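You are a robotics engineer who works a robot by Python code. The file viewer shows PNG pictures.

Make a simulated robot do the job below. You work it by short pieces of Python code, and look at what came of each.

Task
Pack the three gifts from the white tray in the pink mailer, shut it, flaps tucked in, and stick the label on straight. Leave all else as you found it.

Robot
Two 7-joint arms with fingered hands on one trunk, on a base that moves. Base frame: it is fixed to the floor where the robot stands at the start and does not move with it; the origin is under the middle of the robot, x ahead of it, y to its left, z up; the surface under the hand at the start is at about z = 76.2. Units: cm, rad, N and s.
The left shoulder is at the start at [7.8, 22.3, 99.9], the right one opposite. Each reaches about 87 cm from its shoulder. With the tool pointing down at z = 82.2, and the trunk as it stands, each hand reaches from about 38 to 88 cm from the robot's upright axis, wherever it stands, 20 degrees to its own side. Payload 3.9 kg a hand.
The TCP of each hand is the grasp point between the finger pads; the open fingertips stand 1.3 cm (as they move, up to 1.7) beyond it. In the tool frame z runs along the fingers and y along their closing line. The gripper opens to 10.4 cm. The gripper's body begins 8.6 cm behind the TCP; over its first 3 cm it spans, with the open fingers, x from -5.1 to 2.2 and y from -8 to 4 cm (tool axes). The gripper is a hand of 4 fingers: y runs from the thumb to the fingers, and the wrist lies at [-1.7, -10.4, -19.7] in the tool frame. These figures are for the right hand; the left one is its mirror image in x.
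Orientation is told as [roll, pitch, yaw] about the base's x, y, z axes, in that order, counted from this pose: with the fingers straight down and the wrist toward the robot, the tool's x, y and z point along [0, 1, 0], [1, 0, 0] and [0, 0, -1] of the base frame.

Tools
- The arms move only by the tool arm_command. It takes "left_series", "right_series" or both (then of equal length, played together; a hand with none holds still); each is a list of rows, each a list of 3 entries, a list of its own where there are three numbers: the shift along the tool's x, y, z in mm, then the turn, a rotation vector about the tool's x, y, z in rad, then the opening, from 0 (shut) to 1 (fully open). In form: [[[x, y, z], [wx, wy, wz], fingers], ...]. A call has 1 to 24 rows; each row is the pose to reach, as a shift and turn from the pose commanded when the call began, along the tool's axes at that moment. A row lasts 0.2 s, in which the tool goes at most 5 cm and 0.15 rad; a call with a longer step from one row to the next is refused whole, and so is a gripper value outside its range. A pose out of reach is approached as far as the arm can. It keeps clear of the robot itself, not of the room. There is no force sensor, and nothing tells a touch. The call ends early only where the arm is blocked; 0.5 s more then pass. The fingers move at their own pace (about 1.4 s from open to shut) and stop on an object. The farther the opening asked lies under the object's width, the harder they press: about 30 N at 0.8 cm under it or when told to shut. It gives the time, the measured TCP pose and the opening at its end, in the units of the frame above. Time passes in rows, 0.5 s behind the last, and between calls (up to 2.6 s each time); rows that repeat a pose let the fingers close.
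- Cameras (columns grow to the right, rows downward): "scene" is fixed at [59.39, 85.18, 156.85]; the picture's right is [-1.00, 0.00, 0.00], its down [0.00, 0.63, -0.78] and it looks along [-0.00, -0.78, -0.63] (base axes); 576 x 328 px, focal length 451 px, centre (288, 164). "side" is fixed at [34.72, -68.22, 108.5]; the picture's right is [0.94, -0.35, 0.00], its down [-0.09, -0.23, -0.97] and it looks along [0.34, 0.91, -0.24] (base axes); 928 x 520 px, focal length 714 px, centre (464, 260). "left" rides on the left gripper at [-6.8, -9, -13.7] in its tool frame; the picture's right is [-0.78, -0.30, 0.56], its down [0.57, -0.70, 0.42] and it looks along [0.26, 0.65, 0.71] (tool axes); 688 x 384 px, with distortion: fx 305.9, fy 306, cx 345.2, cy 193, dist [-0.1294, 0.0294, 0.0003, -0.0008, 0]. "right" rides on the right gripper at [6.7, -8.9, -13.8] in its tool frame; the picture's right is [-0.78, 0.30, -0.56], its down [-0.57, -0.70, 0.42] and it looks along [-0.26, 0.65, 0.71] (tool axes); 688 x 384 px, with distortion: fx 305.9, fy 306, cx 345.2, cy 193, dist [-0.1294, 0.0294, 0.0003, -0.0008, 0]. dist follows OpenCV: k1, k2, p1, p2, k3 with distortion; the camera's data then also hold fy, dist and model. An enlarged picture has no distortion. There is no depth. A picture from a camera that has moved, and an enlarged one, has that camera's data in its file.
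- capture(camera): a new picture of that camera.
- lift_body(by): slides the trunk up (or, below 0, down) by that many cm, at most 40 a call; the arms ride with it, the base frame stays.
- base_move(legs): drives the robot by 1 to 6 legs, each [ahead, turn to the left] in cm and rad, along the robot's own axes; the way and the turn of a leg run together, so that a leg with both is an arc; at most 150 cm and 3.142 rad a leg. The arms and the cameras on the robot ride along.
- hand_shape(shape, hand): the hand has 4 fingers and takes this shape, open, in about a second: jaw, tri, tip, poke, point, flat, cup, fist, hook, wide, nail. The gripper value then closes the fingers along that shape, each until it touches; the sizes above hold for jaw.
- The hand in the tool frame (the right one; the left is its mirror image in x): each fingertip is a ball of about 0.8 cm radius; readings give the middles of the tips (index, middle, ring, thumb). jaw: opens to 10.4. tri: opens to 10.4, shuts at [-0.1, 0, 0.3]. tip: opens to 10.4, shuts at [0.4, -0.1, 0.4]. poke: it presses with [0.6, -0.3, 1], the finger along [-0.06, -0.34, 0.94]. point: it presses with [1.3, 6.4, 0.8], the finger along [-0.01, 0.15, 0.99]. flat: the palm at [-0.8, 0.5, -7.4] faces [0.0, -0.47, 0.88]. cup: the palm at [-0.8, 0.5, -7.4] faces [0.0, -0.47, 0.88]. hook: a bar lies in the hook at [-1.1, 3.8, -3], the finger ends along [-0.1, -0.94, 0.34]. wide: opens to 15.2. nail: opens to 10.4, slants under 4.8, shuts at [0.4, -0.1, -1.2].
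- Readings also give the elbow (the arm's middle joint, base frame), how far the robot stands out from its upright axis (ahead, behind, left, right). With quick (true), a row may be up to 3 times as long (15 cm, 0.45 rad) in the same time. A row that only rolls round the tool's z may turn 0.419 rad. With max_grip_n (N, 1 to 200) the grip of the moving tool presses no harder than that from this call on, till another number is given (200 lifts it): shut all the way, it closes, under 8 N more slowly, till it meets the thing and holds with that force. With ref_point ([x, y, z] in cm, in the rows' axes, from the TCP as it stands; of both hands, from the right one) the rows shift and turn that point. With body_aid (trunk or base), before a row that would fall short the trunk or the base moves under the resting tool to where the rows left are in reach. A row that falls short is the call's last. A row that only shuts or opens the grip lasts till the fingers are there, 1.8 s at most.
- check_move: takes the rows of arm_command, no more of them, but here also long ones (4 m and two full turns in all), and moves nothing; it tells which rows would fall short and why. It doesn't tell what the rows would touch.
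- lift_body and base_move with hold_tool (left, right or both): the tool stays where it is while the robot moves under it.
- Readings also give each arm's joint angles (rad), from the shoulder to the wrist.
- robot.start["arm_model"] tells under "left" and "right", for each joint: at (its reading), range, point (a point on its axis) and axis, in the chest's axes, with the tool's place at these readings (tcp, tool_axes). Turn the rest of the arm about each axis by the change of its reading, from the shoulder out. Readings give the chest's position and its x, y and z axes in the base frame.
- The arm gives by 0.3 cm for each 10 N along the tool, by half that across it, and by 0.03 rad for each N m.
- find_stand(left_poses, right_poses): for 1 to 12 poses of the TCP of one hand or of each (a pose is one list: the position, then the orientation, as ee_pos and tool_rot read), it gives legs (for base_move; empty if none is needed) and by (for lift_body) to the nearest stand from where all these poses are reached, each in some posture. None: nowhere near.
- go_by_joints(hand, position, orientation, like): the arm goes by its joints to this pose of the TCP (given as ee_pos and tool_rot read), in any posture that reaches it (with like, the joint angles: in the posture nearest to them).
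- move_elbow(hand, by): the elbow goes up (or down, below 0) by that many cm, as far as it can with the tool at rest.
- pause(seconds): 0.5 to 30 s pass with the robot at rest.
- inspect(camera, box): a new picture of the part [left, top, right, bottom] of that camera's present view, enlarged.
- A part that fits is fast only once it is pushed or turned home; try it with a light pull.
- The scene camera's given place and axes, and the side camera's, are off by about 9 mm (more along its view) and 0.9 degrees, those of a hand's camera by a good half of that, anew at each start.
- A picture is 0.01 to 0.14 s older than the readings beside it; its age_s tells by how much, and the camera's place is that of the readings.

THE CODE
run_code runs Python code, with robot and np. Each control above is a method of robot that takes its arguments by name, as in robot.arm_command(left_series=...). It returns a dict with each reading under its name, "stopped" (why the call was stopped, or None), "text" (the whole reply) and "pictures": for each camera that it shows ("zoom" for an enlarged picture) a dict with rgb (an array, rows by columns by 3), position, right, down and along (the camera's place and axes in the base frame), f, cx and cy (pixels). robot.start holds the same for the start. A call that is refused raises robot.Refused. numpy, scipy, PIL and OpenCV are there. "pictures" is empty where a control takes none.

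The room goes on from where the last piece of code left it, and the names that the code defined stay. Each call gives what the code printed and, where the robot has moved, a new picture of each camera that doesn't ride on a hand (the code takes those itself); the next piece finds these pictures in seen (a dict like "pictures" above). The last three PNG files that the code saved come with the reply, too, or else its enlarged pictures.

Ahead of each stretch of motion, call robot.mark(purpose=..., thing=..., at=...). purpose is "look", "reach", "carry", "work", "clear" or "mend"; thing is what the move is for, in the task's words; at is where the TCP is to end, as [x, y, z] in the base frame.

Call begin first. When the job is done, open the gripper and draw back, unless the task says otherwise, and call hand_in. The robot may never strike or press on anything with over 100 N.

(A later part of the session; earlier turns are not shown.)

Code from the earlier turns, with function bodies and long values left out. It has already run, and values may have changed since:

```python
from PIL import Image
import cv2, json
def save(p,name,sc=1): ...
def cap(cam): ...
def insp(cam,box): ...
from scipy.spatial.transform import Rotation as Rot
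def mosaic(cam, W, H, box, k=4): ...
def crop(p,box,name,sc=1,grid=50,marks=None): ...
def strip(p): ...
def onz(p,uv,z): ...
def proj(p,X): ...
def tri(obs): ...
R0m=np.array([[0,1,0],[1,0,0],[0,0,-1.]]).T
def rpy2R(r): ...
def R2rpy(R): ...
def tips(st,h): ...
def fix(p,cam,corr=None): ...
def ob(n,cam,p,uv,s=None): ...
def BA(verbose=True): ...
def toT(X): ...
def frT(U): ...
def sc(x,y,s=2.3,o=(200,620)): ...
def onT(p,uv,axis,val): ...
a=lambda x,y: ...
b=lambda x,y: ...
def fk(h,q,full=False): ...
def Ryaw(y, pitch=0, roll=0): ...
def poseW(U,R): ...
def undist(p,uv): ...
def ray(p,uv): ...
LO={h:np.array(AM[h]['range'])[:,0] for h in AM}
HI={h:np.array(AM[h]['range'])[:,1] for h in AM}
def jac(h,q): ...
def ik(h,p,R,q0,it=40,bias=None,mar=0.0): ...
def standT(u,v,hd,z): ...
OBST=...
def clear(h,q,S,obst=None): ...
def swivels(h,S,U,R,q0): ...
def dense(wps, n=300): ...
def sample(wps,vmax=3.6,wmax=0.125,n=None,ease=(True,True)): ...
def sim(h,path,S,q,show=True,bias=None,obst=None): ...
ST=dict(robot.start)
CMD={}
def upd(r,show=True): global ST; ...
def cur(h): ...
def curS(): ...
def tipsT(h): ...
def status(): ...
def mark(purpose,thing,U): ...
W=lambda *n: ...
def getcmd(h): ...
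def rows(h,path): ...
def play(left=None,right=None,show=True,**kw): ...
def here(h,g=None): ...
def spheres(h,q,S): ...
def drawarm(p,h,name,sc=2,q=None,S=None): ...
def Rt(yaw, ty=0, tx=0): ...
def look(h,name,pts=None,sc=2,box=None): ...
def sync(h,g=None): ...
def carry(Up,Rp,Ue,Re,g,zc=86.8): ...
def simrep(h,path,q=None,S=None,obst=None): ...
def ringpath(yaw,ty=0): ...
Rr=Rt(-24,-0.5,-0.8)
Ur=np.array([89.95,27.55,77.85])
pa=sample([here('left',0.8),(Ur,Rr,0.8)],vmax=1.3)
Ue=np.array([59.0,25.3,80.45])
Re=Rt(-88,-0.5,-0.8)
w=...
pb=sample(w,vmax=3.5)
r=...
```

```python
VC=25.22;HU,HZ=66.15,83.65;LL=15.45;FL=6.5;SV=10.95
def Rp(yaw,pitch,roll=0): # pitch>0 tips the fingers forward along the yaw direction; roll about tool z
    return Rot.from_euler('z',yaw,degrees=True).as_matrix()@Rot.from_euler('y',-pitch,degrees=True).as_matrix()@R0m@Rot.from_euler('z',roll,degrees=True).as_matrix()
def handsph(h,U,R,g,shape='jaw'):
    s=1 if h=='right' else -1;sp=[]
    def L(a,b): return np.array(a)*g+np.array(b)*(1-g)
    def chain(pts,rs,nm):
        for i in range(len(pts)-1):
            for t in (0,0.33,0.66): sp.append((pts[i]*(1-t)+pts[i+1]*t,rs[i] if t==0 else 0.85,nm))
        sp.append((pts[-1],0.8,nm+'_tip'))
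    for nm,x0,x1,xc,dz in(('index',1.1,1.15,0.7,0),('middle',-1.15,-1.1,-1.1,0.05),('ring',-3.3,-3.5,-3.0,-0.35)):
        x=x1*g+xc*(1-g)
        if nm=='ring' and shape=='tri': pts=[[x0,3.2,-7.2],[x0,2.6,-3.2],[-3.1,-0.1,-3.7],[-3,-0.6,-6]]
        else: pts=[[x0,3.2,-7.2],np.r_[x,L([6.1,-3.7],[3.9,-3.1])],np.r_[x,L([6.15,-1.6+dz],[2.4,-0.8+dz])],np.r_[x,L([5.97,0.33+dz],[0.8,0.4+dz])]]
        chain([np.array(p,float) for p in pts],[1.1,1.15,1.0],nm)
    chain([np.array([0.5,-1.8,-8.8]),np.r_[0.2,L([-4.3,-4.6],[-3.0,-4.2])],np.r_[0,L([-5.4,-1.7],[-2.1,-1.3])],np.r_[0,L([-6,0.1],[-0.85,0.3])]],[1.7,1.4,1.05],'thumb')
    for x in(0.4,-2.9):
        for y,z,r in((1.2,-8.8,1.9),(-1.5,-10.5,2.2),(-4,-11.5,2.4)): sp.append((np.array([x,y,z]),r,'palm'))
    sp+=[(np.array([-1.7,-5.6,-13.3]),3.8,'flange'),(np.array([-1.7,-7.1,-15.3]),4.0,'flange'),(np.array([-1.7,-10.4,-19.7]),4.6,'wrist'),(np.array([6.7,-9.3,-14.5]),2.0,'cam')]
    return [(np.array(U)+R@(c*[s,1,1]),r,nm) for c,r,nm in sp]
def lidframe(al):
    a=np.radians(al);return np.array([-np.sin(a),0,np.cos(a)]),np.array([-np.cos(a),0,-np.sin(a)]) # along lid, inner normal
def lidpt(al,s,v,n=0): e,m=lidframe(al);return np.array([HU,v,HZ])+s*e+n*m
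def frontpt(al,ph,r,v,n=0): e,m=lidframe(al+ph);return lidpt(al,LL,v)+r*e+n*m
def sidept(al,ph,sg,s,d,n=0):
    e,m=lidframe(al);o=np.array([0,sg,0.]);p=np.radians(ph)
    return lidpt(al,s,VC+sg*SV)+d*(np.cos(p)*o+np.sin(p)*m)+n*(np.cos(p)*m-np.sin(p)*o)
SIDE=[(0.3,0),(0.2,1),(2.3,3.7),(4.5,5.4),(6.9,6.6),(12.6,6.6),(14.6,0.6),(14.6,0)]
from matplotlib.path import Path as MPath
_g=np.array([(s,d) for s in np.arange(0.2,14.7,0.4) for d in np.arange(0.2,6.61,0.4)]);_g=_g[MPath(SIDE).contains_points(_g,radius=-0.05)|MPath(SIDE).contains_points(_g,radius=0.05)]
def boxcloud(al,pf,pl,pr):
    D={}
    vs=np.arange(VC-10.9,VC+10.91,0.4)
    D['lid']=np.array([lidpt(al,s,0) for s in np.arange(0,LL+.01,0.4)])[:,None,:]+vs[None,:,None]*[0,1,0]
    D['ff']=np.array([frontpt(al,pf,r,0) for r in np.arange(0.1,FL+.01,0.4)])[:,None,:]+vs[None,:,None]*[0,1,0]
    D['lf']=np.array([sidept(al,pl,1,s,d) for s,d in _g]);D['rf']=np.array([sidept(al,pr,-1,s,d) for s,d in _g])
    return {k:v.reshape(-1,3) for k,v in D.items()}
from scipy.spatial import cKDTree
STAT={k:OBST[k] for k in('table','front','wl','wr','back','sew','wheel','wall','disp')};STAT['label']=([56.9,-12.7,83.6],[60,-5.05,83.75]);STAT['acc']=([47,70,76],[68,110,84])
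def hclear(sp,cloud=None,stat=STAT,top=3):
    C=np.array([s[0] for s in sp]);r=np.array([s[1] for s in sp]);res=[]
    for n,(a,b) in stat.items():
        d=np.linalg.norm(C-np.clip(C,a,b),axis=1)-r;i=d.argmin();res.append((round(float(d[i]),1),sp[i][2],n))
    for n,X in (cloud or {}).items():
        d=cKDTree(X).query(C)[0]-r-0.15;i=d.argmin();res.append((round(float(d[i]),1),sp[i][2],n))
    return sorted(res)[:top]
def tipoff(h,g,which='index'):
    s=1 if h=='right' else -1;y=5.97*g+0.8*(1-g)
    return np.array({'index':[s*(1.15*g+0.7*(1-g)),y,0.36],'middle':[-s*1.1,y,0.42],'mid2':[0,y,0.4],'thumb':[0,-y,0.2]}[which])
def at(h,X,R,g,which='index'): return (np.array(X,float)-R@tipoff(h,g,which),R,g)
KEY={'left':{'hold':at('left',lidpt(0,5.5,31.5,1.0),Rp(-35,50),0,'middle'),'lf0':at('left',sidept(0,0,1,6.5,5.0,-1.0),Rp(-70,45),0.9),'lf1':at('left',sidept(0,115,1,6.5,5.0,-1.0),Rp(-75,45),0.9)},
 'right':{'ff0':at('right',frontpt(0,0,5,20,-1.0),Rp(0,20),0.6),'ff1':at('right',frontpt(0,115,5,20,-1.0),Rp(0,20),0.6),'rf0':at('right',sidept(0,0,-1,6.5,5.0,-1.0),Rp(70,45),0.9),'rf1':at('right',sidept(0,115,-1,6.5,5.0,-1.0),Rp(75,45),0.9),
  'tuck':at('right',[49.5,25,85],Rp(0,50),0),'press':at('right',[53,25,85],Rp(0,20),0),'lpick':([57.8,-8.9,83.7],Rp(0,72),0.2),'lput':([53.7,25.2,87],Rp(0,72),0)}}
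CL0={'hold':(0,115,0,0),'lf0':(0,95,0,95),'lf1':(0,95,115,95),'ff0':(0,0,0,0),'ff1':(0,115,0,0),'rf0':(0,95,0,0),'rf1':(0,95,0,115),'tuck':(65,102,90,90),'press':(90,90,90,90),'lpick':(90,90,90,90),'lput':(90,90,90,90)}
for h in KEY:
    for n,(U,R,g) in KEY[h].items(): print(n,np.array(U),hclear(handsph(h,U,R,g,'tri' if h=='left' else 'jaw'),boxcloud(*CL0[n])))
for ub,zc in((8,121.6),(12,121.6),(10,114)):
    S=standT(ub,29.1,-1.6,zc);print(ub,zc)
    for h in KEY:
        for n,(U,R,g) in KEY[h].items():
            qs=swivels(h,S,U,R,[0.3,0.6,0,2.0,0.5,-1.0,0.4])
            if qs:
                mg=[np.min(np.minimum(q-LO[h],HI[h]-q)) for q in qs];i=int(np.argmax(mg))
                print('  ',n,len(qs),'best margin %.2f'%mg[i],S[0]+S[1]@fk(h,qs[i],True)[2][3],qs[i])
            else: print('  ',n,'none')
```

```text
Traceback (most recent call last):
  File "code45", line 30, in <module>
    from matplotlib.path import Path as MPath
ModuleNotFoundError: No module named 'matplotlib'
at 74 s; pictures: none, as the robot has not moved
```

```python
_g=np.array([(s,d) for s in np.arange(0.2,14.7,0.4) for d in np.arange(0.2,6.61,0.4) if cv2.pointPolygonTest(np.array(SIDE,np.float32),(float(s),float(d)),True)>-0.06])
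def boxcloud(al,pf,pl,pr):
    D={}
    vs=np.arange(VC-10.9,VC+10.91,0.4)
    D['lid']=np.array([lidpt(al,s,0) for s in np.arange(0,LL+.01,0.4)])[:,None,:]+vs[None,:,None]*[0,1,0]
    D['ff']=np.array([frontpt(al,pf,r,0) for r in np.arange(0.1,FL+.01,0.4)])[:,None,:]+vs[None,:,None]*[0,1,0]
    D['lf']=np.array([sidept(al,pl,1,s,d) for s,d in _g]);D['rf']=np.array([sidept(al,pr,-1,s,d) for s,d in _g])
    return {k:v.reshape(-1,3) for k,v in D.items()}
from scipy.spatial import cKDTree
STAT={k:OBST[k] for k in('table','front','wl','wr','back','sew','wheel','wall','disp')};STAT['label']=([56.9,-12.7,83.6],[60,-5.05,83.75]);STAT['acc']=([47,70,76],[68,110,84])
def hclear(sp,cloud=None,stat=STAT,top=3):
    C=np.array([s[0] for s in sp]);r=np.array([s[1] for s in sp]);res=[]
    for n,(a,b) in stat.items():
        d=np.linalg.norm(C-np.clip(C,a,b),axis=1)-r;i=d.argmin();res.append((round(float(d[i]),1),sp[i][2],n))
    for n,X in (cloud or {}).items():
        d=cKDTree(X).query(C)[0]-r-0.15;i=d.argmin();res.append((round(float(d[i]),1),sp[i][2],n))
    return sorted(res)[:top]
def tipoff(h,g,which='index'):
    s=1 if h=='right' else -1;y=5.97*g+0.8*(1-g)
    return np.array({'index':[s*(1.15*g+0.7*(1-g)),y,0.36],'middle':[-s*1.1,y,0.42],'mid2':[0,y,0.4],'thumb':[0,-y,0.2]}[which])
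def at(h,X,R,g,which='index'): return (np.array(X,float)-R@tipoff(h,g,which),R,g)
KEY={'left':{'hold':at('left',lidpt(0,5.5,31.5,1.0),Rp(-35,50),0,'middle'),'lf0':at('left',sidept(0,0,1,6.5,5.0,-1.0),Rp(-70,45),0.9),'lf1':at('left',sidept(0,115,1,6.5,5.0,-1.0),Rp(-75,45),0.9)},
 'right':{'ff0':at('right',frontpt(0,0,5,20,-1.0),Rp(0,20),0.6),'ff1':at('right',frontpt(0,115,5,20,-1.0),Rp(0,20),0.6),'rf0':at('right',sidept(0,0,-1,6.5,5.0,-1.0),Rp(70,45),0.9),'rf1':at('right',sidept(0,115,-1,6.5,5.0,-1.0),Rp(75,45),0.9),
  'tuck':at('right',[49.5,25,85],Rp(0,50),0),'press':at('right',[53,25,85],Rp(0,20),0),'lpick':([57.8,-8.9,83.7],Rp(0,72),0.2),'lput':([53.7,25.2,87],Rp(0,72),0)}}
CL0={'hold':(0,115,0,0),'lf0':(0,95,0,95),'lf1':(0,95,115,95),'ff0':(0,0,0,0),'ff1':(0,115,0,0),'rf0':(0,95,0,0),'rf1':(0,95,0,115),'tuck':(65,102,90,90),'press':(90,90,90,90),'lpick':(90,90,90,90),'lput':(90,90,90,90)}
for h in KEY:
    for n,(U,R,g) in KEY[h].items(): print(n,np.array(U),hclear(handsph(h,U,R,g,'tri' if h=='left' else 'jaw'),boxcloud(*CL0[n])))
for ub,zc in((8,121.6),(12,121.6),(10,114)):
    S=standT(ub,29.1,-1.6,zc);print(ub,zc)
    for h in KEY:
        for n,(U,R,g) in KEY[h].items():
            qs=swivels(h,S,U,R,[0.3,0.6,0,2.0,0.5,-1.0,0.4])
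            if qs:
                mg=[np.min(np.minimum(q-LO[h],HI[h]-q)) for q in qs];i=int(np.argmax(mg))
                print('  ',n,len(qs),'best margin %.2f'%mg[i],S[0]+S[1]@fk(h,qs[i],True)[2][3],qs[i])
            else: print('  ',n,'none')
z=insp('side',[470,405,620,520]);crop(z,[0,0,928,520],'a.png',1.4)
z=insp('scene',[250,90,320,140]);crop(z,[0,0,576,328],'b.png',2)
```

```text
hold [63.83 31.08 88.81] [(-0.7, 'index', 'ff'), (-0.2, 'middle', 'lid'), (1.1, 'ring', 'lf')]
lf0 [66.78 45.41 86.55] [(-0.5, 'index', 'lf'), (3.9, 'wrist', 'sew'), (4.4, 'index_tip', 'lid')]
lf1 [61.2  39.22 86.55] [(-0.3, 'middle_tip', 'lf'), (1.9, 'middle_tip', 'lid'), (4.2, 'index', 'ff')]
ff0 [ 63.36  19.03 103.1 ] [(-0.0, 'ring_tip', 'ff'), (4.4, 'middle_tip', 'lid'), (5.5, 'ring_tip', 'rf')]
ff1 [57.41 19.03 96.9 ] [(0.0, 'middle_tip', 'ff'), (3.7, 'middle', 'lid'), (4.3, 'ring', 'rf')]
rf0 [66.78  5.03 86.55] [(-0.5, 'index', 'rf'), (2.5, 'thumb', 'disp'), (4.2, 'index_tip', 'lid')]
rf1 [61.2  11.22 86.55] [(-0.4, 'ring_tip', 'rf'), (-0.3, 'ring_tip', 'lid'), (4.2, 'index', 'ff')]
tuck [48.71 24.3  84.62] [(0.4, 'middle_tip', 'ff'), (0.5, 'middle_tip', 'front'), (2.3, 'middle', 'lid')]
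press [52.13 24.3  85.06] [(-0.1, 'thumb_tip', 'lid'), (0.2, 'thumb', 'front'), (0.2, 'thumb_tip', 'ff')]
lpick [57.8 -8.9 83.7] [(0.8, 'middle_tip', 'label'), (1.2, 'middle_tip', 'disp'), (2.5, 'flange', 'table')]
lput [53.7 25.2 87. ] [(0.6, 'thumb', 'lid'), (0.8, 'thumb', 'front'), (0.9, 'thumb', 'ff')]
8 121.6
   hold 36 best margin 0.76 [15.99 59.91 93.88] [-0.08  0.36 -0.54  1.75 -0.71  0.05  0.97]
   lf0 27 best margin 0.84 [26.28 65.78 98.69] [ 0.25  0.57 -0.06  1.43  1.96 -1.17 -1.42]
   lf1 25 best margin 0.85 [22.96 66.43 97.91] [ 0.13  0.59 -0.18  1.66  1.96 -1.07 -1.37]
   ff0 31 best margin 0.35 [23.45  8.87 93.99] [ 0.22 -0.03 -0.47  2.16 -0.37 -1.46  0.4 ]
   ff1 31 best margin 0.25 [13.12  9.8  92.74] [-0.13 -0.05 -0.6   2.26 -0.53 -1.26  0.38]
   rf0 24 best margin 0.71 [ 27.3  -10.41 101.58] [ 0.37  0.66 -0.11  1.19  2.1  -1.29 -1.53]
   rf1 23 best margin 0.77 [ 22.75 -10.75  99.73] [ 0.21  0.66 -0.15  1.51  2.09 -1.21 -1.46]
   tuck 23 best margin 0.32 [ -5.06  12.62 100.08] [-0.83 -0.05 -0.7   2.19  1.14  0.27 -1.54]
   press 30 best margin 0.46 [ 5.26  7.63 93.91] [-0.38  0.06 -0.79  2.05 -0.83 -0.92  0.76]
   lpick 39 best margin 0.83 [  7.5  -12.32 100.57] [-0.32  0.77 -0.44  1.68  0.98  0.89 -0.36]
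   lput 23 best margin 0.61 [ 6.31  1.8  94.01] [-0.32  0.26 -0.88  1.9   1.    0.88 -1.17]
12 121.6
   hold 36 best margin 0.70 [15.55 58.67 93.79] [-0.22  0.31 -0.48  1.81 -1.08  0.13  1.24]
   lf0 25 best margin 0.85 [26.13 66.36 97.64] [ 0.1   0.57 -0.02  1.6   1.94 -1.15 -1.38]
   lf1 24 best margin 0.71 [ 24.35  70.32 100.21] [ 0.05  0.76 -0.27  1.8   2.11 -0.93 -1.43]
   ff0 31 best margin 0.24 [23.53 11.05 93.32] [ 0.09 -0.1  -0.53  2.27 -0.47 -1.47  0.33]
   ff1 20 best margin 0.16 [11.07 15.07 94.69] [-0.38 -0.21 -0.69  2.35 -0.66 -1.16  0.22]
   rf0 22 best margin 0.72 [ 26.93 -11.99 100.84] [ 0.22  0.71 -0.09  1.39  2.14 -1.25 -1.51]
   rf1 22 best margin 0.78 [ 22.66 -11.39  99.16] [ 0.06  0.68 -0.11  1.66  2.08 -1.19 -1.44]
   tuck 23 best margin 0.28 [ -3.1    8.63 101.17] [-0.86  0.11 -0.79  2.24  1.09  0.42 -1.47]
   press 30 best margin 0.40 [ 3.77 10.23 96.4 ] [-0.6   0.   -0.82  2.11 -0.94 -0.81  0.71]
   lpick 38 best margin 0.75 [  9.79 -14.3  103.19] [-0.4   0.88 -0.51  1.76  1.06  1.   -0.41]
   lput 23 best margin 0.58 [ 5.45  3.82 95.49] [-0.49  0.22 -0.88  1.93  0.78  0.85 -1.07]
10 114
   hold 34 best margin 0.55 [25.62 71.71 94.93] [ 0.2   0.88 -0.81  1.97 -1.14 -0.31  1.91]
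   lf0 25 best margin 0.80 [25.95 68.75 92.3 ] [ 0.17  0.68 -0.02  1.71  1.97 -1.1  -1.2 ]
   lf1 25 best margin 0.61 [24.8  73.25 96.4 ] [ 0.14  0.91 -0.27  1.91  2.2  -0.85 -1.27]
   ff0 32 best margin 0.26 [30.42  9.85 88.49] [ 0.41 -0.05 -0.44  2.25 -0.34 -1.72  0.37]
   ff1 14 best margin 0.14 [17.73 15.42 86.35] [-0.05 -0.25 -0.62  2.38 -0.62 -1.48  0.19]
   rf0 22 best margin 0.73 [ 26.04 -12.02  93.72] [ 0.26  0.71  0.02  1.51  2.05 -1.27 -1.29]
   rf1 23 best margin 0.73 [ 22.18 -12.27  92.62] [ 0.12  0.71 -0.03  1.78  2.06 -1.19 -1.24]
   tuck 1 best margin 0.00 [-6.66 19.07 99.28] [-1.15 -0.19 -0.82  2.44  1.19  0.01 -1.82]
   press 31 best margin 0.26 [ 5.47 11.86 87.4 ] [-0.47 -0.07 -0.87  2.25 -0.85 -1.06  0.52]
   lpick 38 best margin 0.65 [ 4.03  0.58 88.19] [-0.5   0.24  0.03  1.84  0.02  0.55  0.25]
   lput 23 best margin 0.39 [-0.05 10.54 89.9 ] [-0.67  0.01 -0.81  2.12  0.55  0.54 -1.03]
at 74 s; pictures: a.png, b.png
```

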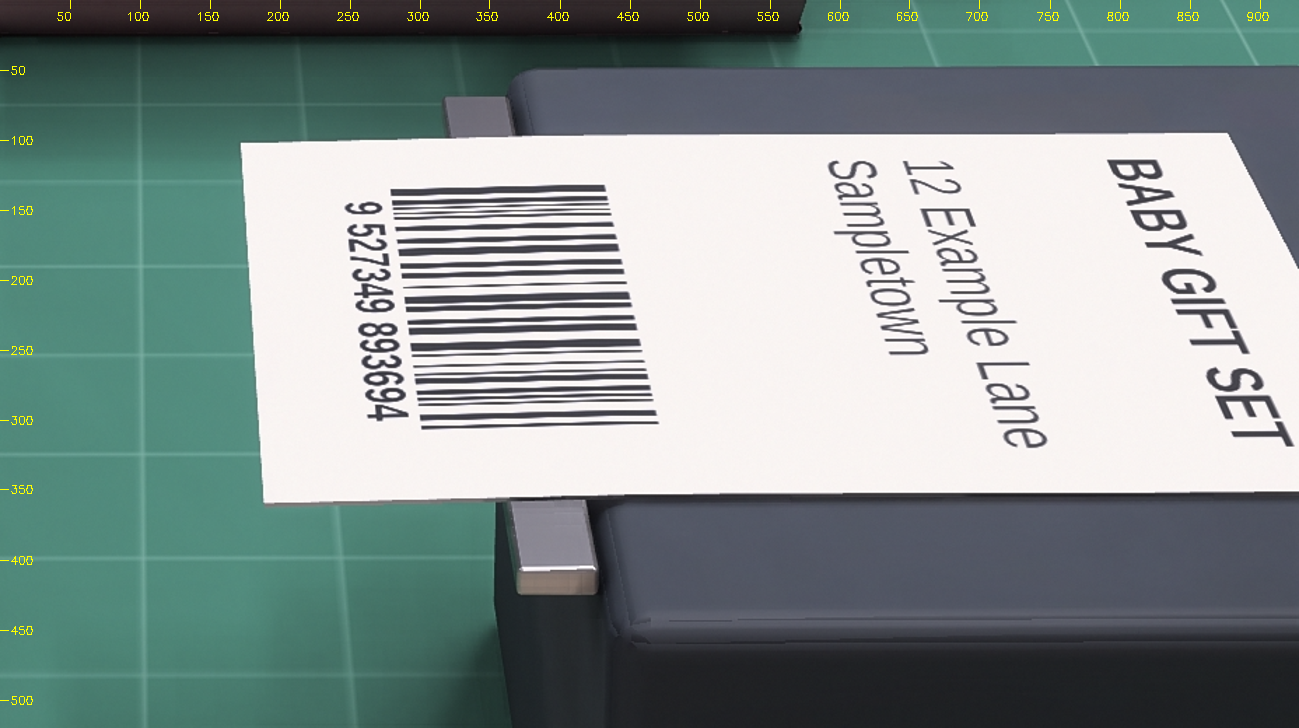

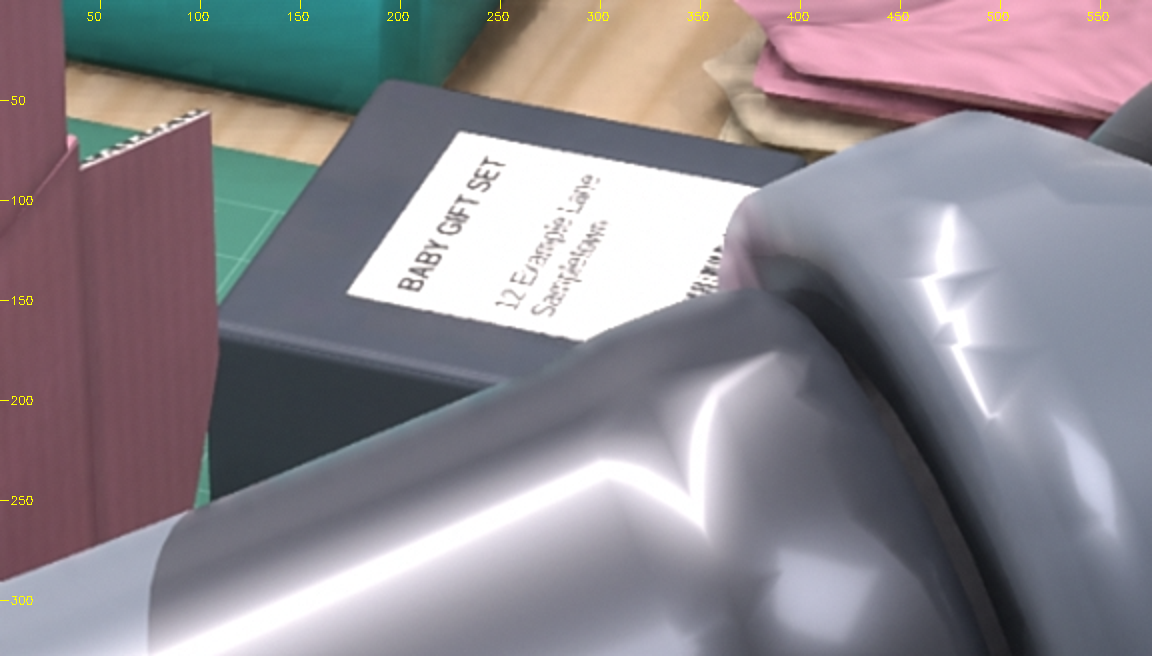

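```python
cl=[boxcloud(0,a,0,0) for a in (95,110,125)]
cloud={'ff':np.vstack([c['ff'] for c in cl]),'lf':cl[0]['lf']};trees={k:cKDTree(v) for k,v in cloud.items()};lidtree=cKDTree(cl[0]['lid'])
res=[]
for yaw in(-20,-35,-50,-65):
  for pitch in(25,35,45,55,65):
    for g in(0,0.25,0.5):
      for s in(3,4,5):
        for v in(33,35):
            U,R,_=at('left',lidpt(0,s,v,1.0),Rp(yaw,pitch),g,'middle');sp=handsph('left',U,R,g,'tri')
            C=np.array([x[0] for x in sp]);r=np.array([x[1] for x in sp]);nt=np.array(['tip' not in x[2] for x in sp])
            d1=(trees['ff'].query(C)[0]-r-.15).min();d2=(trees['lf'].query(C)[0]-r-.15).min();d3=(lidtree.query(C)[0]-r-.15)[nt].min()
            d4=hclear(sp,None,top=1)[0]
            res.append((round(min(d1,d2+0.7,d4[0]),2),yaw,pitch,g,s,v,round(d1,1),round(d2,1),round(d3,1),d4))
for x in sorted(res,key=lambda x:-x[0])[:14]: print([float(y) if not isinstance(y,tuple) else y for y in x])
```

```text
[1.4, -20.0, 55.0, 0.5, 5.0, 33.0, 1.7, 2.2, 0.3, (1.4, 'thumb', 'wl')]
[1.37, -20.0, 55.0, 0.25, 4.0, 33.0, 1.4, 1.5, 0.1, (1.8, 'flange', 'front')]
[1.36, -20.0, 45.0, 0.5, 4.0, 33.0, 1.4, 1.9, 0.2, (1.4, 'thumb', 'wl')]
[1.3, -20.0, 45.0, 0.25, 3.0, 33.0, 1.3, 1.1, -0.1, (1.9, 'thumb', 'wl')]
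[1.18, -35.0, 65.0, 0.0, 4.0, 33.0, 1.2, 0.5, 0.1, (1.3, 'thumb', 'wl')]
[1.15, -20.0, 35.0, 0.5, 3.0, 33.0, 1.1, 1.5, 0.0, (1.2, 'thumb', 'wl')]
[1.15, -20.0, 55.0, 0.0, 3.0, 33.0, 1.1, 0.9, -0.1, (1.8, 'flange', 'front')]
[1.1, -20.0, 55.0, 0.0, 3.0, 35.0, 1.3, 0.6, -0.1, (1.1, 'thumb', 'wl')]
[1.1, -20.0, 65.0, 0.0, 4.0, 35.0, 1.6, 0.7, 0.1, (1.1, 'thumb', 'wl')]
[1.0, -35.0, 65.0, 0.0, 4.0, 35.0, 1.7, 0.5, 0.1, (1.0, 'thumb', 'wl')]
[0.9, -20.0, 45.0, 0.5, 3.0, 33.0, 2.3, 1.9, 0.2, (0.9, 'thumb', 'wl')]
[0.82, -20.0, 65.0, 0.0, 5.0, 35.0, 0.8, 0.7, 0.1, (2.0, 'flange', 'front')]
[0.8, -20.0, 55.0, 0.25, 3.0, 33.0, 2.3, 1.5, 0.1, (0.8, 'flange', 'front')]
[0.8, -20.0, 55.0, 0.5, 4.0, 33.0, 2.6, 2.2, 0.3, (0.8, 'flange', 'front')]
at 74 s; pictures: none, as the robot has not moved
```

```python
U,R,_=here('left')
mark('clear','wooden ring gift',[58,27,87.5])
r=play(left=sample([(U,R,0.82),(U+[-0.3,0.2,3.5],R,0.82),([58,27,87.5],R,0.6)],vmax=3),show=False)
mark('reach','pink mailer lid',[41,27.5,87.5])
r=upd(robot.base_move(legs=[[-17,0]]));CMD.clear()
r=upd(robot.hand_shape(shape='tri',hand='right'),False);print(r['right_fingertips'])
pB=look('left','a.png');pR=look('right','b.png')
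```

```text
t 77.1 stopped None base [ 6.23 28.81] -1.4 chest z 121.66
  left [40.91 27.45 87.41] rpy [ -0.57  -0.86 -87.73] open 6.36 el [ 37.69  69.47 122.32] q [ 1.31  1.09 -1.83  2.38  0.89 -0.47  0.31]
  right [ 61.56   0.81 112.39] rpy [ 0.06 -0.06 -1.44] open 10.37 el [ 31.97  -5.87 103.31] q [ 0.62  0.5   0.    2.1   0.48 -2.    0.41]
[[1.15, 5.98, 0.31], [-1.11, 6.01, 0.42], [-3.01, -0.75, -5.1], [0.05, -6.0, 0.08]]
at 78 s; pictures: scene, side, a.png, b.png
```

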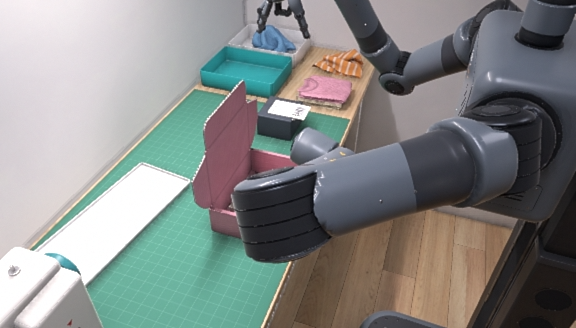

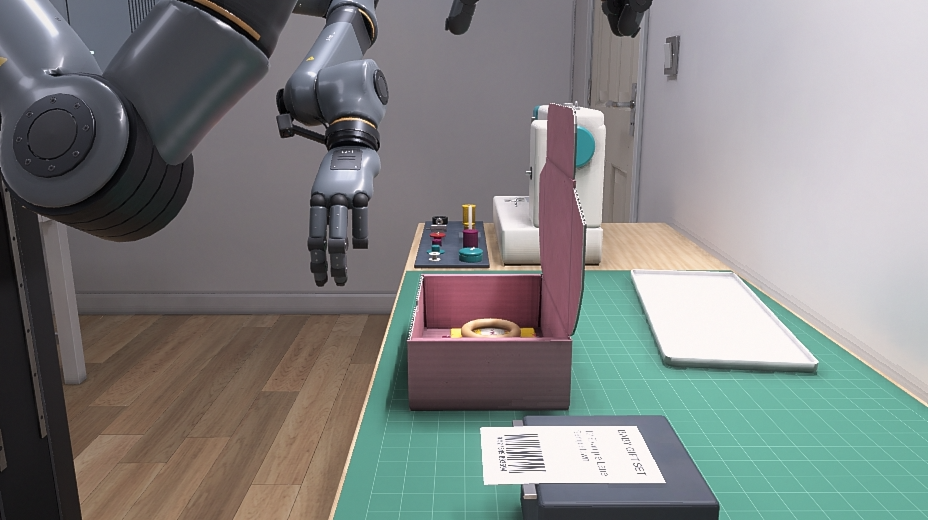

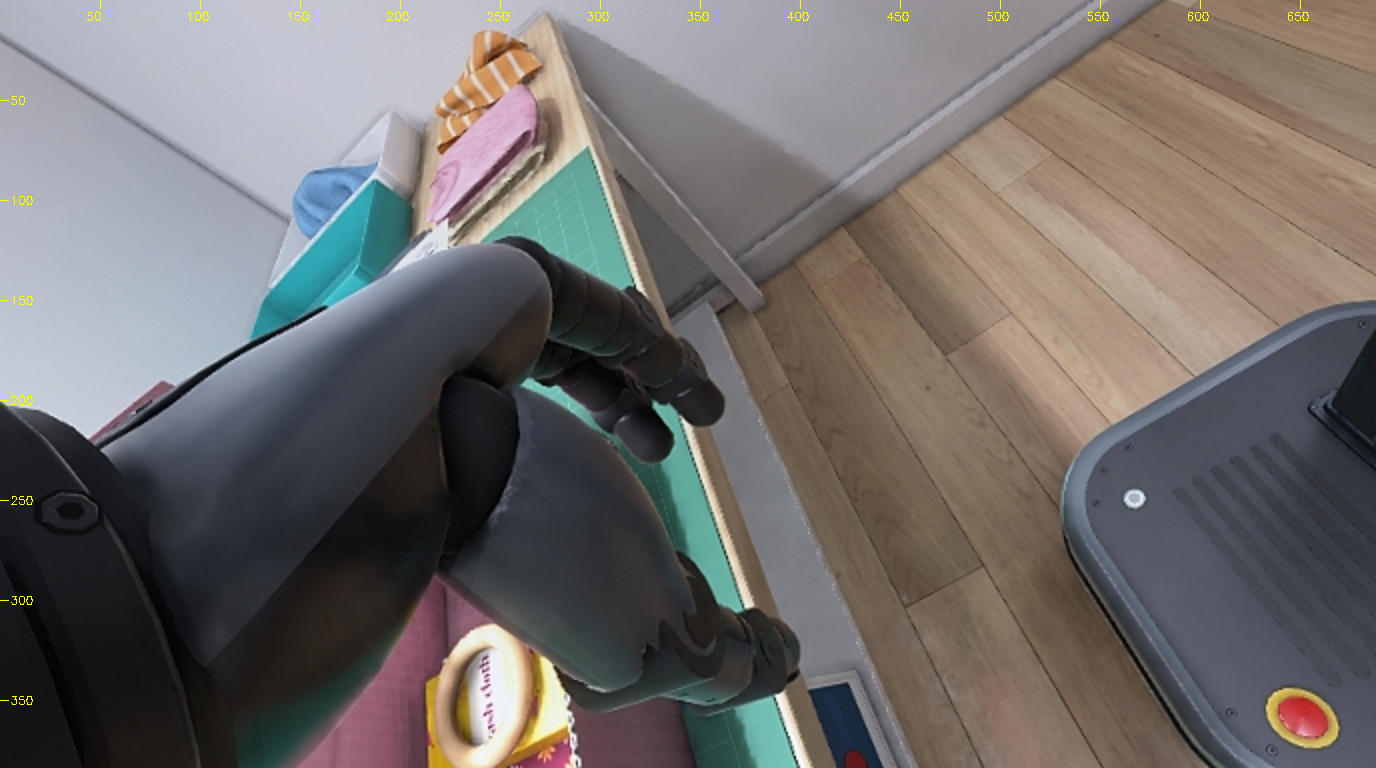

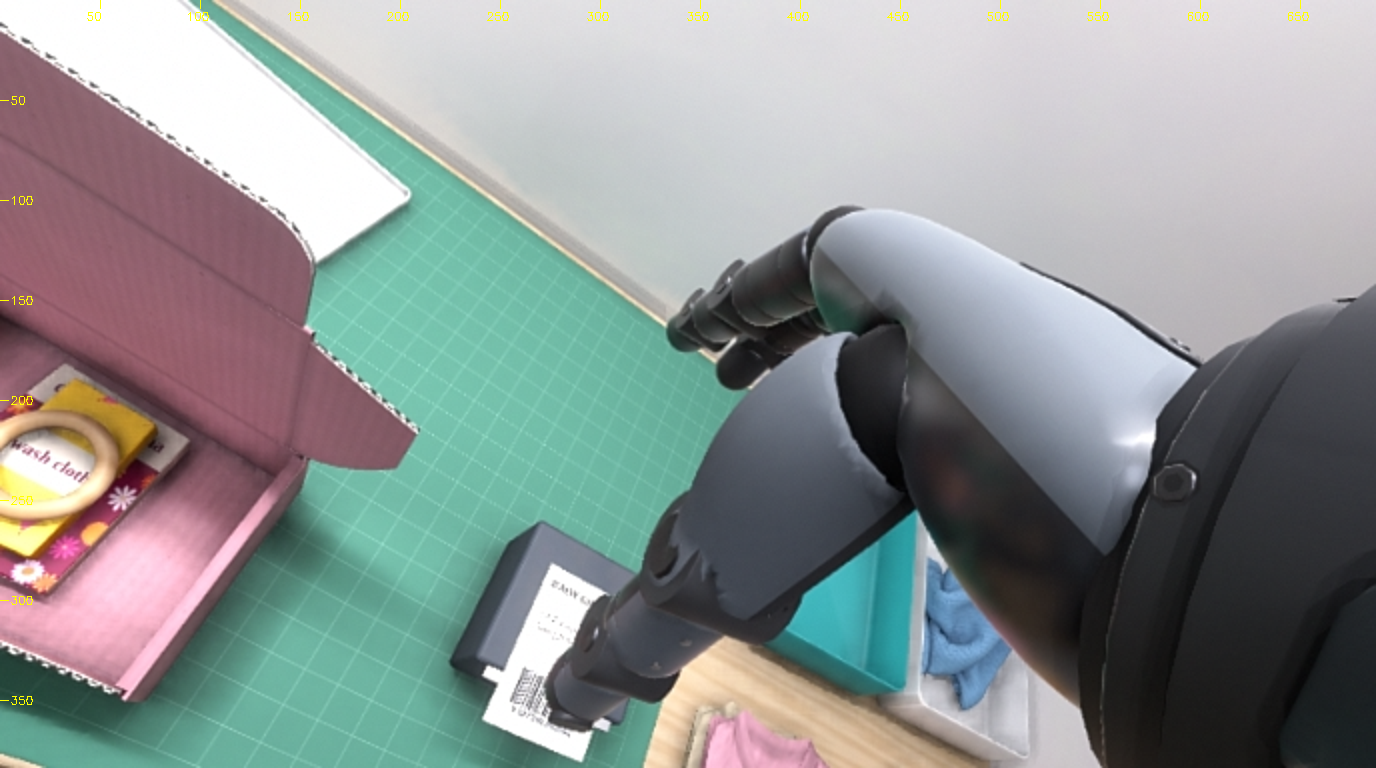

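```python
S=curS();qL=np.array(ST['left_joint angles']);qR=np.array(ST['right_joint angles'])
HOLD=at('left',lidpt(0,4.6,33,1.15),Rp(-20,55),0.4,'middle')
wl=[here('left',0.6),(np.array([52,33,89.5]),Rp(-42,35),0.45),(HOLD[0]+[-2.5,0.5,0.5],HOLD[1],0.4),HOLD]
Rf=Rp(0,15)
FF0=at('right',frontpt(0,0,5,21,-1.6),Rf,0.6)
wr=[here('right',1.0),(FF0[0]+[0.3,-9,2],Rp(0,11),0.75),FF0]
pl=sample(wl);pr=sample(wr,n=len(pl));print(len(pl),len(sample(wr)))
ob_={k:OBST[k] for k in('table','sew','wheel','lid','front','wl','wr')}
LF=[at('left',sidept(0,0,1,6.5,5.0,-1.2),Rp(-70,45),0.9),at('left',sidept(0,115,1,6.5,5.0,-1.0),Rp(-75,45),0.9)]
nxt=sample([HOLD,(np.array([57,48,89]),Rp(-50,48),0.8),LF[0],LF[1]])
qs=swivels('left',S,*cur('left'),qL)
for q in [qL]+[q for q in qs if 96<(S[0]+S[1]@fk('left',q,True)[2][3])[2]<112 and (S[0]+S[1]@fk('left',q,True)[2][3])[1]>60][::2]:
    print(S[0]+S[1]@fk('left',q,True)[2][3]);q2=simrep('left',pl,q,obst=ob_);simrep('left',nxt,q2,obst=ob_)
print('right');q=simrep('right',pr,obst=ob_)
c0=boxcloud(0,0,0,0)
print([hclear(handsph('left',*x,'tri'),c0,top=1)[0] for x in pl]);print([hclear(handsph('right',*x,'tri'),c0,top=1)[0] for x in pr])
```

```text
16 9
[ 37.4   69.41 122.05]
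16 rows; min clear (0.7, 'thumb', 'wl') row 14 max err 0.01 min margin 0.10 j4 row 2 min|q6| 0.08 end el [ 8.65 44.65 93.43] [-0.27 -0.19 -0.28  1.62 -0.88  0.24  0.63] end clear (0.7, 'thumb', 'wl')
14 rows; min clear (0.7, 'thumb', 'wl') row 0 max err 0.01 min margin 0.25 j2 row 0 min|q6| 0.21 end el [ 24.71  68.19 100.73] [ 0.3   0.73 -0.59  1.27 -0.67  0.98  1.25] end clear (6.4, 'palm', 'lid')
[ 32.4   71.6  111.91]
16 rows; min clear (0.7, 'thumb', 'wl') row 14 max err 0.01 min margin 0.08 j4 row 3 min|q6| 0.01 end el [ 8.71 47.16 92.97] [-0.26 -0.09 -0.38  1.69 -0.44  0.12  0.27] end clear (0.7, 'thumb', 'wl')
14 rows; min clear (0.7, 'thumb', 'wl') row 0 max err 0.00 min margin 0.35 j2 row 0 min|q6| 0.10 end el [ 27.02  71.46 105.52] [ 0.44  0.94 -0.96  1.35 -0.23  0.85  1.02] end clear (6.4, 'palm', 'lid')
[ 30.08  71.18 108.02]
16 rows; min clear (0.7, 'thumb', 'wl') row 14 max err 0.01 min margin 0.07 j4 row 3 min|q6| 0.03 end el [ 8.71 47.76 92.9 ] [-0.26 -0.07 -0.41  1.72 -0.26  0.09  0.11] end clear (0.7, 'thumb', 'wl')
14 rows; min clear (0.7, 'thumb', 'wl') row 0 max err 0.01 min margin 0.37 j2 row 0 min|q6| 0.06 end el [ 27.98  72.14 107.28] [ 0.51  0.99 -1.09  1.39 -0.08  0.83  0.93] end clear (6.4, 'palm', 'lid')
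[ 27.37  69.93 104.  ]
16 rows; min clear (0.7, 'thumb', 'wl') row 14 max err 0.00 min margin 0.08 j4 row 3 min|q6| 0.05 end el [ 8.68 48.18 92.86] [-0.26 -0.06 -0.42  1.76 -0.06  0.05 -0.08] end clear (0.7, 'thumb', 'wl')
14 rows; min clear (0.7, 'thumb', 'wl') row 0 max err 0.01 min margin 0.38 j2 row 0 min|q6| 0.03 end el [ 28.91  72.57 108.9 ] [ 0.59  1.04 -1.21  1.42  0.06  0.81  0.85] end clear (6.4, 'palm', 'lid')
[ 24.33  67.66 100.12]
16 rows; min clear (0.7, 'thumb', 'wl') row 14 max err 0.00 min margin 0.08 j4 row 4 min|q6| 0.02 end el [ 8.62 48.43 92.85] [-0.26 -0.05 -0.43  1.8   0.14  0.02 -0.27] end clear (0.7, 'thumb', 'wl')
14 rows; min clear (0.7, 'thumb', 'wl') row 0 max err 0.01 min margin 0.39 j2 row 0 min|q6| 0.01 end el [ 29.73  72.78 110.26] [ 0.65  1.07 -1.31  1.45  0.17  0.81  0.78] end clear (6.4, 'palm', 'lid')
[21.14 64.35 96.75]
16 rows; min clear (0.7, 'thumb', 'wl') row 14 max err 0.00 min margin 0.09 j4 row 4 min|q6| 0.02 end el [ 8.51 48.46 92.86] [-0.26 -0.05 -0.42  1.84  0.35 -0.02 -0.48] end clear (0.7, 'thumb', 'wl')
14 rows; min clear (0.7, 'thumb', 'wl') row 0 max err 0.00 min margin 0.39 j2 row 0 min|q6| 0.00 end el [ 30.38  72.85 111.29] [ 0.71  1.09 -1.39  1.46  0.25  0.81  0.72] end clear (6.4, 'palm', 'lid')
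right
16 rows; min clear (3.8, 'palm', 'lid') row 13 max err 0.00 min margin 0.02 j6 row 0 min|q6| 1.59 end el [28.62  0.48 97.74] [ 0.48  0.29 -0.56  2.08 -0.06 -1.59  0.71] end clear (3.8, 'palm', 'lid')
[(7.7, 'middle_tip', 'front'), (7.2, 'middle_tip', 'front'), (6.5, 'middle_tip', 'front'), (6.0, 'middle_tip', 'front'), (5.6, 'middle_tip', 'front'), (5.6, 'middle_tip', 'front'), (4.8, 'thumb_tip', 'front'), (3.8, 'thumb_tip', 'front'), (3.1, 'thumb_tip', 'front'), (2.8, 'thumb_tip', 'front'), (2.7, 'thumb_tip', 'front'), (2.6, 'thumb', 'front'), (2.0, 'thumb', 'wl'), (1.5, 'thumb', 'wl'), (0.9, 'middle_tip', 'lid'), (0.2, 'middle_tip', 'lid')]
[(12.9, 'index_tip', 'ff'), (12.1, 'index_tip', 'ff'), (10.8, 'index_tip', 'ff'), (9.4, 'index_tip', 'ff'), (8.1, 'index_tip', 'ff'), (6.7, 'index_tip', 'ff'), (5.3, 'index_tip', 'ff'), (4.0, 'index_tip', 'ff'), (2.7, 'index_tip', 'ff'), (1.7, 'index_tip', 'ff'), (1.4, 'index_tip', 'ff'), (1.3, 'index_tip', 'ff'), (0.7, 'ring', 'ff'), (0.5, 'ring', 'ff'), (0.4, 'ring', 'ff'), (0.4, 'ring', 'ff')]
at 78 s; pictures: none, as the robot has not moved
```

```python
mark('reach','pink mailer front flap',FF0[0])
r=play(left=pl,right=pr,max_grip_n=200);print(tipsT('left'),tipsT('right'))
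def outline(al,pf,pl_,pr_):
    Ls=[[lidpt(al,0,VC-SV),lidpt(al,LL,VC-SV),lidpt(al,LL,VC+SV),lidpt(al,0,VC+SV)],
        [frontpt(al,pf,0,VC-SV),frontpt(al,pf,3.8,VC-SV),frontpt(al,pf,FL,VC-9.3),frontpt(al,pf,FL,VC+9.3),frontpt(al,pf,3.8,VC+SV),frontpt(al,pf,0,VC+SV)],
        [sidept(al,pl_,1,s,d) for s,d in SIDE],[sidept(al,pr_,-1,s,d) for s,d in SIDE],
        [[50.27,12.87,83.77],[66.3,12.87,83.77],[66.3,37.57,83.77],[50.27,37.57,83.77],[50.27,12.87,83.77]]]
    return [np.array(l,float) for l in Ls]
def view(cam,name,box=None,sc=None,model=None,pts=None):
    p=cap(cam) if box is None else insp(cam,box);pf=fix(p,cam);H,W_=p['rgb'].shape[:2]
    if sc is None: sc=1.5 if cam=='side' else 2
    crop(p,[0,0,W_,H],name,sc,marks=None if pts is None else proj(pf,frT(np.array(pts,float))))
    if model is not None:
        a=np.array(Image.open(name)).copy()
        for l in outline(*model):
            X=np.vstack([np.linspace(l[i],l[i+1],8) for i in range(len(l)-1)]);Xw=frT(X)
            ok=((Xw-pf['position'])@pf['along'])>2;uv=proj(pf,Xw)*sc-0.5
            for i in range(len(uv)):
                if ok[i] and np.abs(uv[i]).max()<5000: cv2.circle(a,(int(round(uv[i][0])),int(round(uv[i][1]))),1,(0,255,255),-1)
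        Image.fromarray(a).save(name)
    return pf
SB=[360,60,680,420];CB=[160,60,340,255]
pS=view('side','a.png',SB,model=(0,0,0,0));pC=view('scene','b.png',CB,sc=2.3,model=(0,0,0,0))
```

```text
left err [ 0.05 -0.19  0.12] 0.005
right err [-0.08 -0.07 -0.09] 0.004
t 82.7 stopped None base [ 6.25 28.8 ] -1.4 chest z 121.46
  left [62.81 32.46 86.26] rpy [  0.34 -54.95 -20.46] open 4.17 el [ 8.79 48.31 93.25] q [-0.26 -0.05 -0.42  1.76 -0.06  0.05 -0.09]
  right [ 63.8   19.96 103.35] rpy [ -0.11 -15.01   0.22] open 6.22 el [28.75 -0.83 98.15] q [ 0.49  0.34 -0.58  2.09 -0.03 -1.59  0.75]
[[64.32 30.87 88.45]
 [65.05 32.82 88.38]
 [59.41 36.92 88.7 ]
 [61.37 32.99 83.69]] [[ 67.64  20.99 103.97]
 [ 67.61  18.95 104.02]
 [ 61.73  17.   108.39]
 [ 59.94  19.96 102.04]]
at 83 s; pictures: scene, side, a.png, b.png
```

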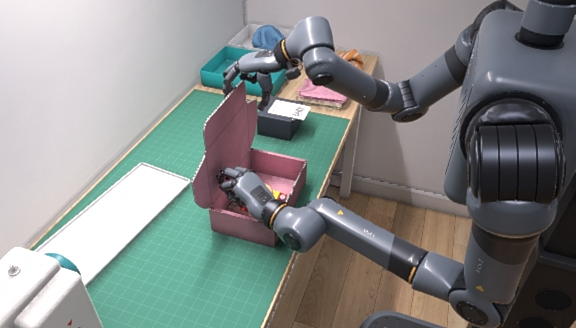

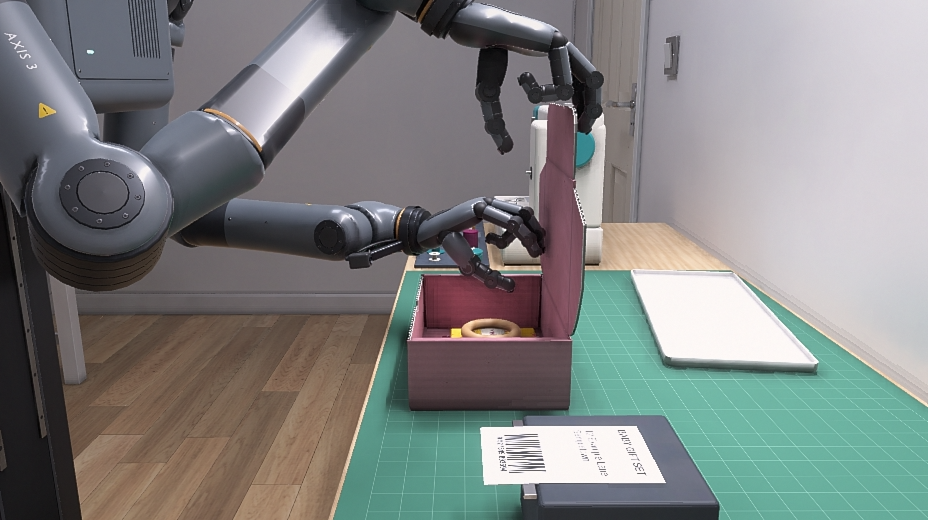

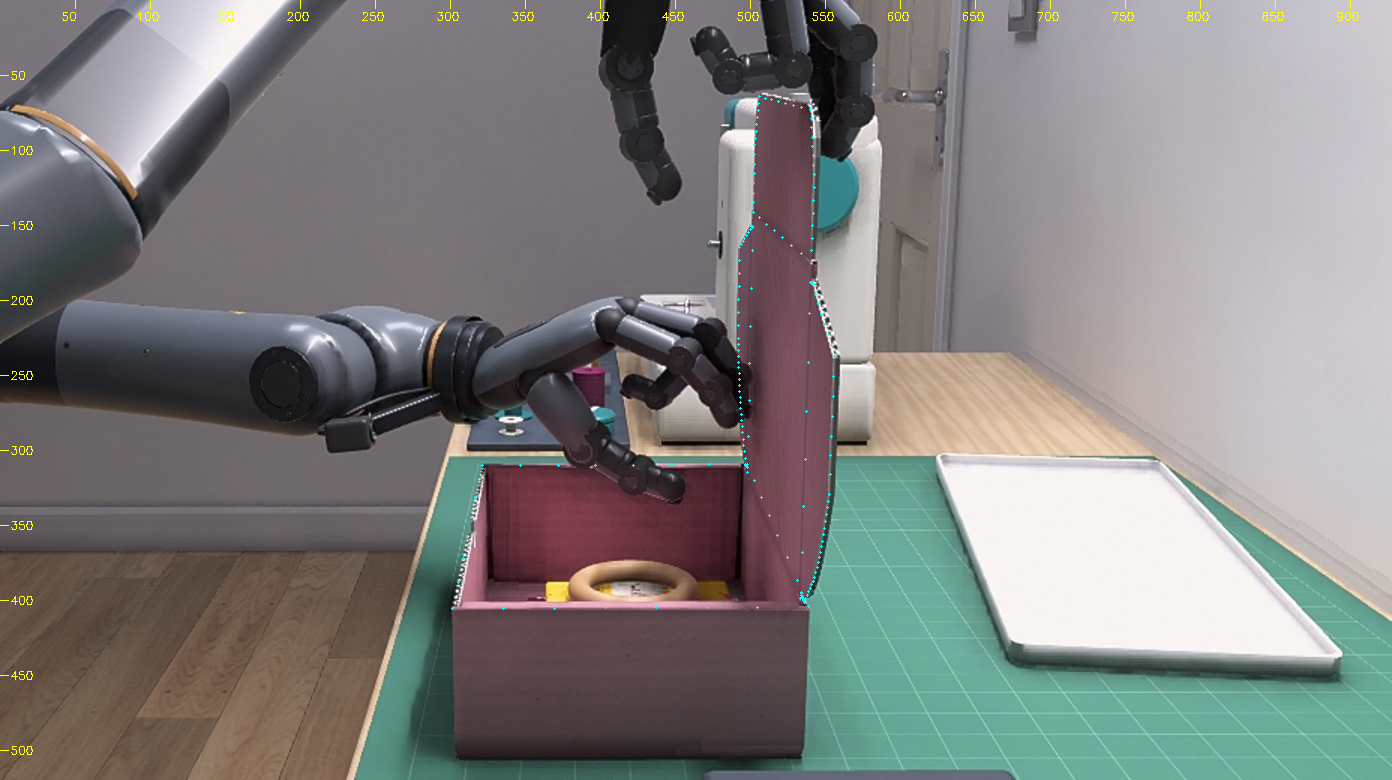

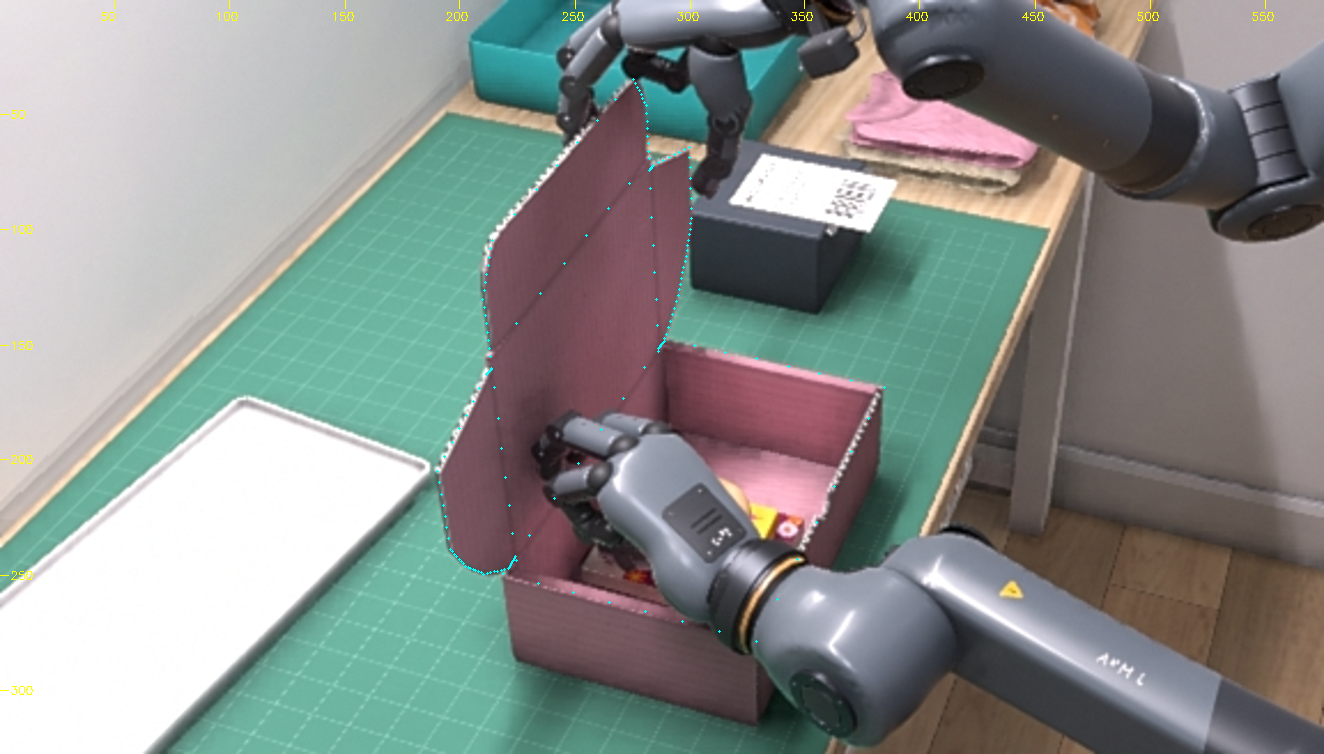

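```python
def ffpose(ph,al=0,r=5.0,v=21,n=-0.98,R=None,g=0.6): return at('right',frontpt(al,ph,r,v,n),Rf if R is None else R,g)
mark('work','pink mailer front flap',ffpose(118)[0])
r=play(right=[ffpose(a) for a in (0,8,20,33,45)])
pS=view('side','a.png',SB,model=(0,45,0,0));pC=view('scene','b.png',CB,sc=2.3,model=(0,45,0,0))
```

```text
right err [ 0.07 -0.05  0.  ] 0.004
t 84.1 stopped None base [ 6.25 28.8 ] -1.4 chest z 121.46
  left [62.78 32.45 86.26] rpy [  0.4  -55.   -20.41] open 4.15 el [ 8.91 48.43 93.06] q [-0.26 -0.05 -0.43  1.76 -0.06  0.05 -0.09]
  right [ 59.52  19.98 102.67] rpy [ -0.   -15.13   0.22] open 6.22 el [25.77 -1.89 96.97] q [ 0.39  0.36 -0.63  2.23 -0.1  -1.63  0.77]
at 84 s; pictures: scene, side, a.png, b.png
```

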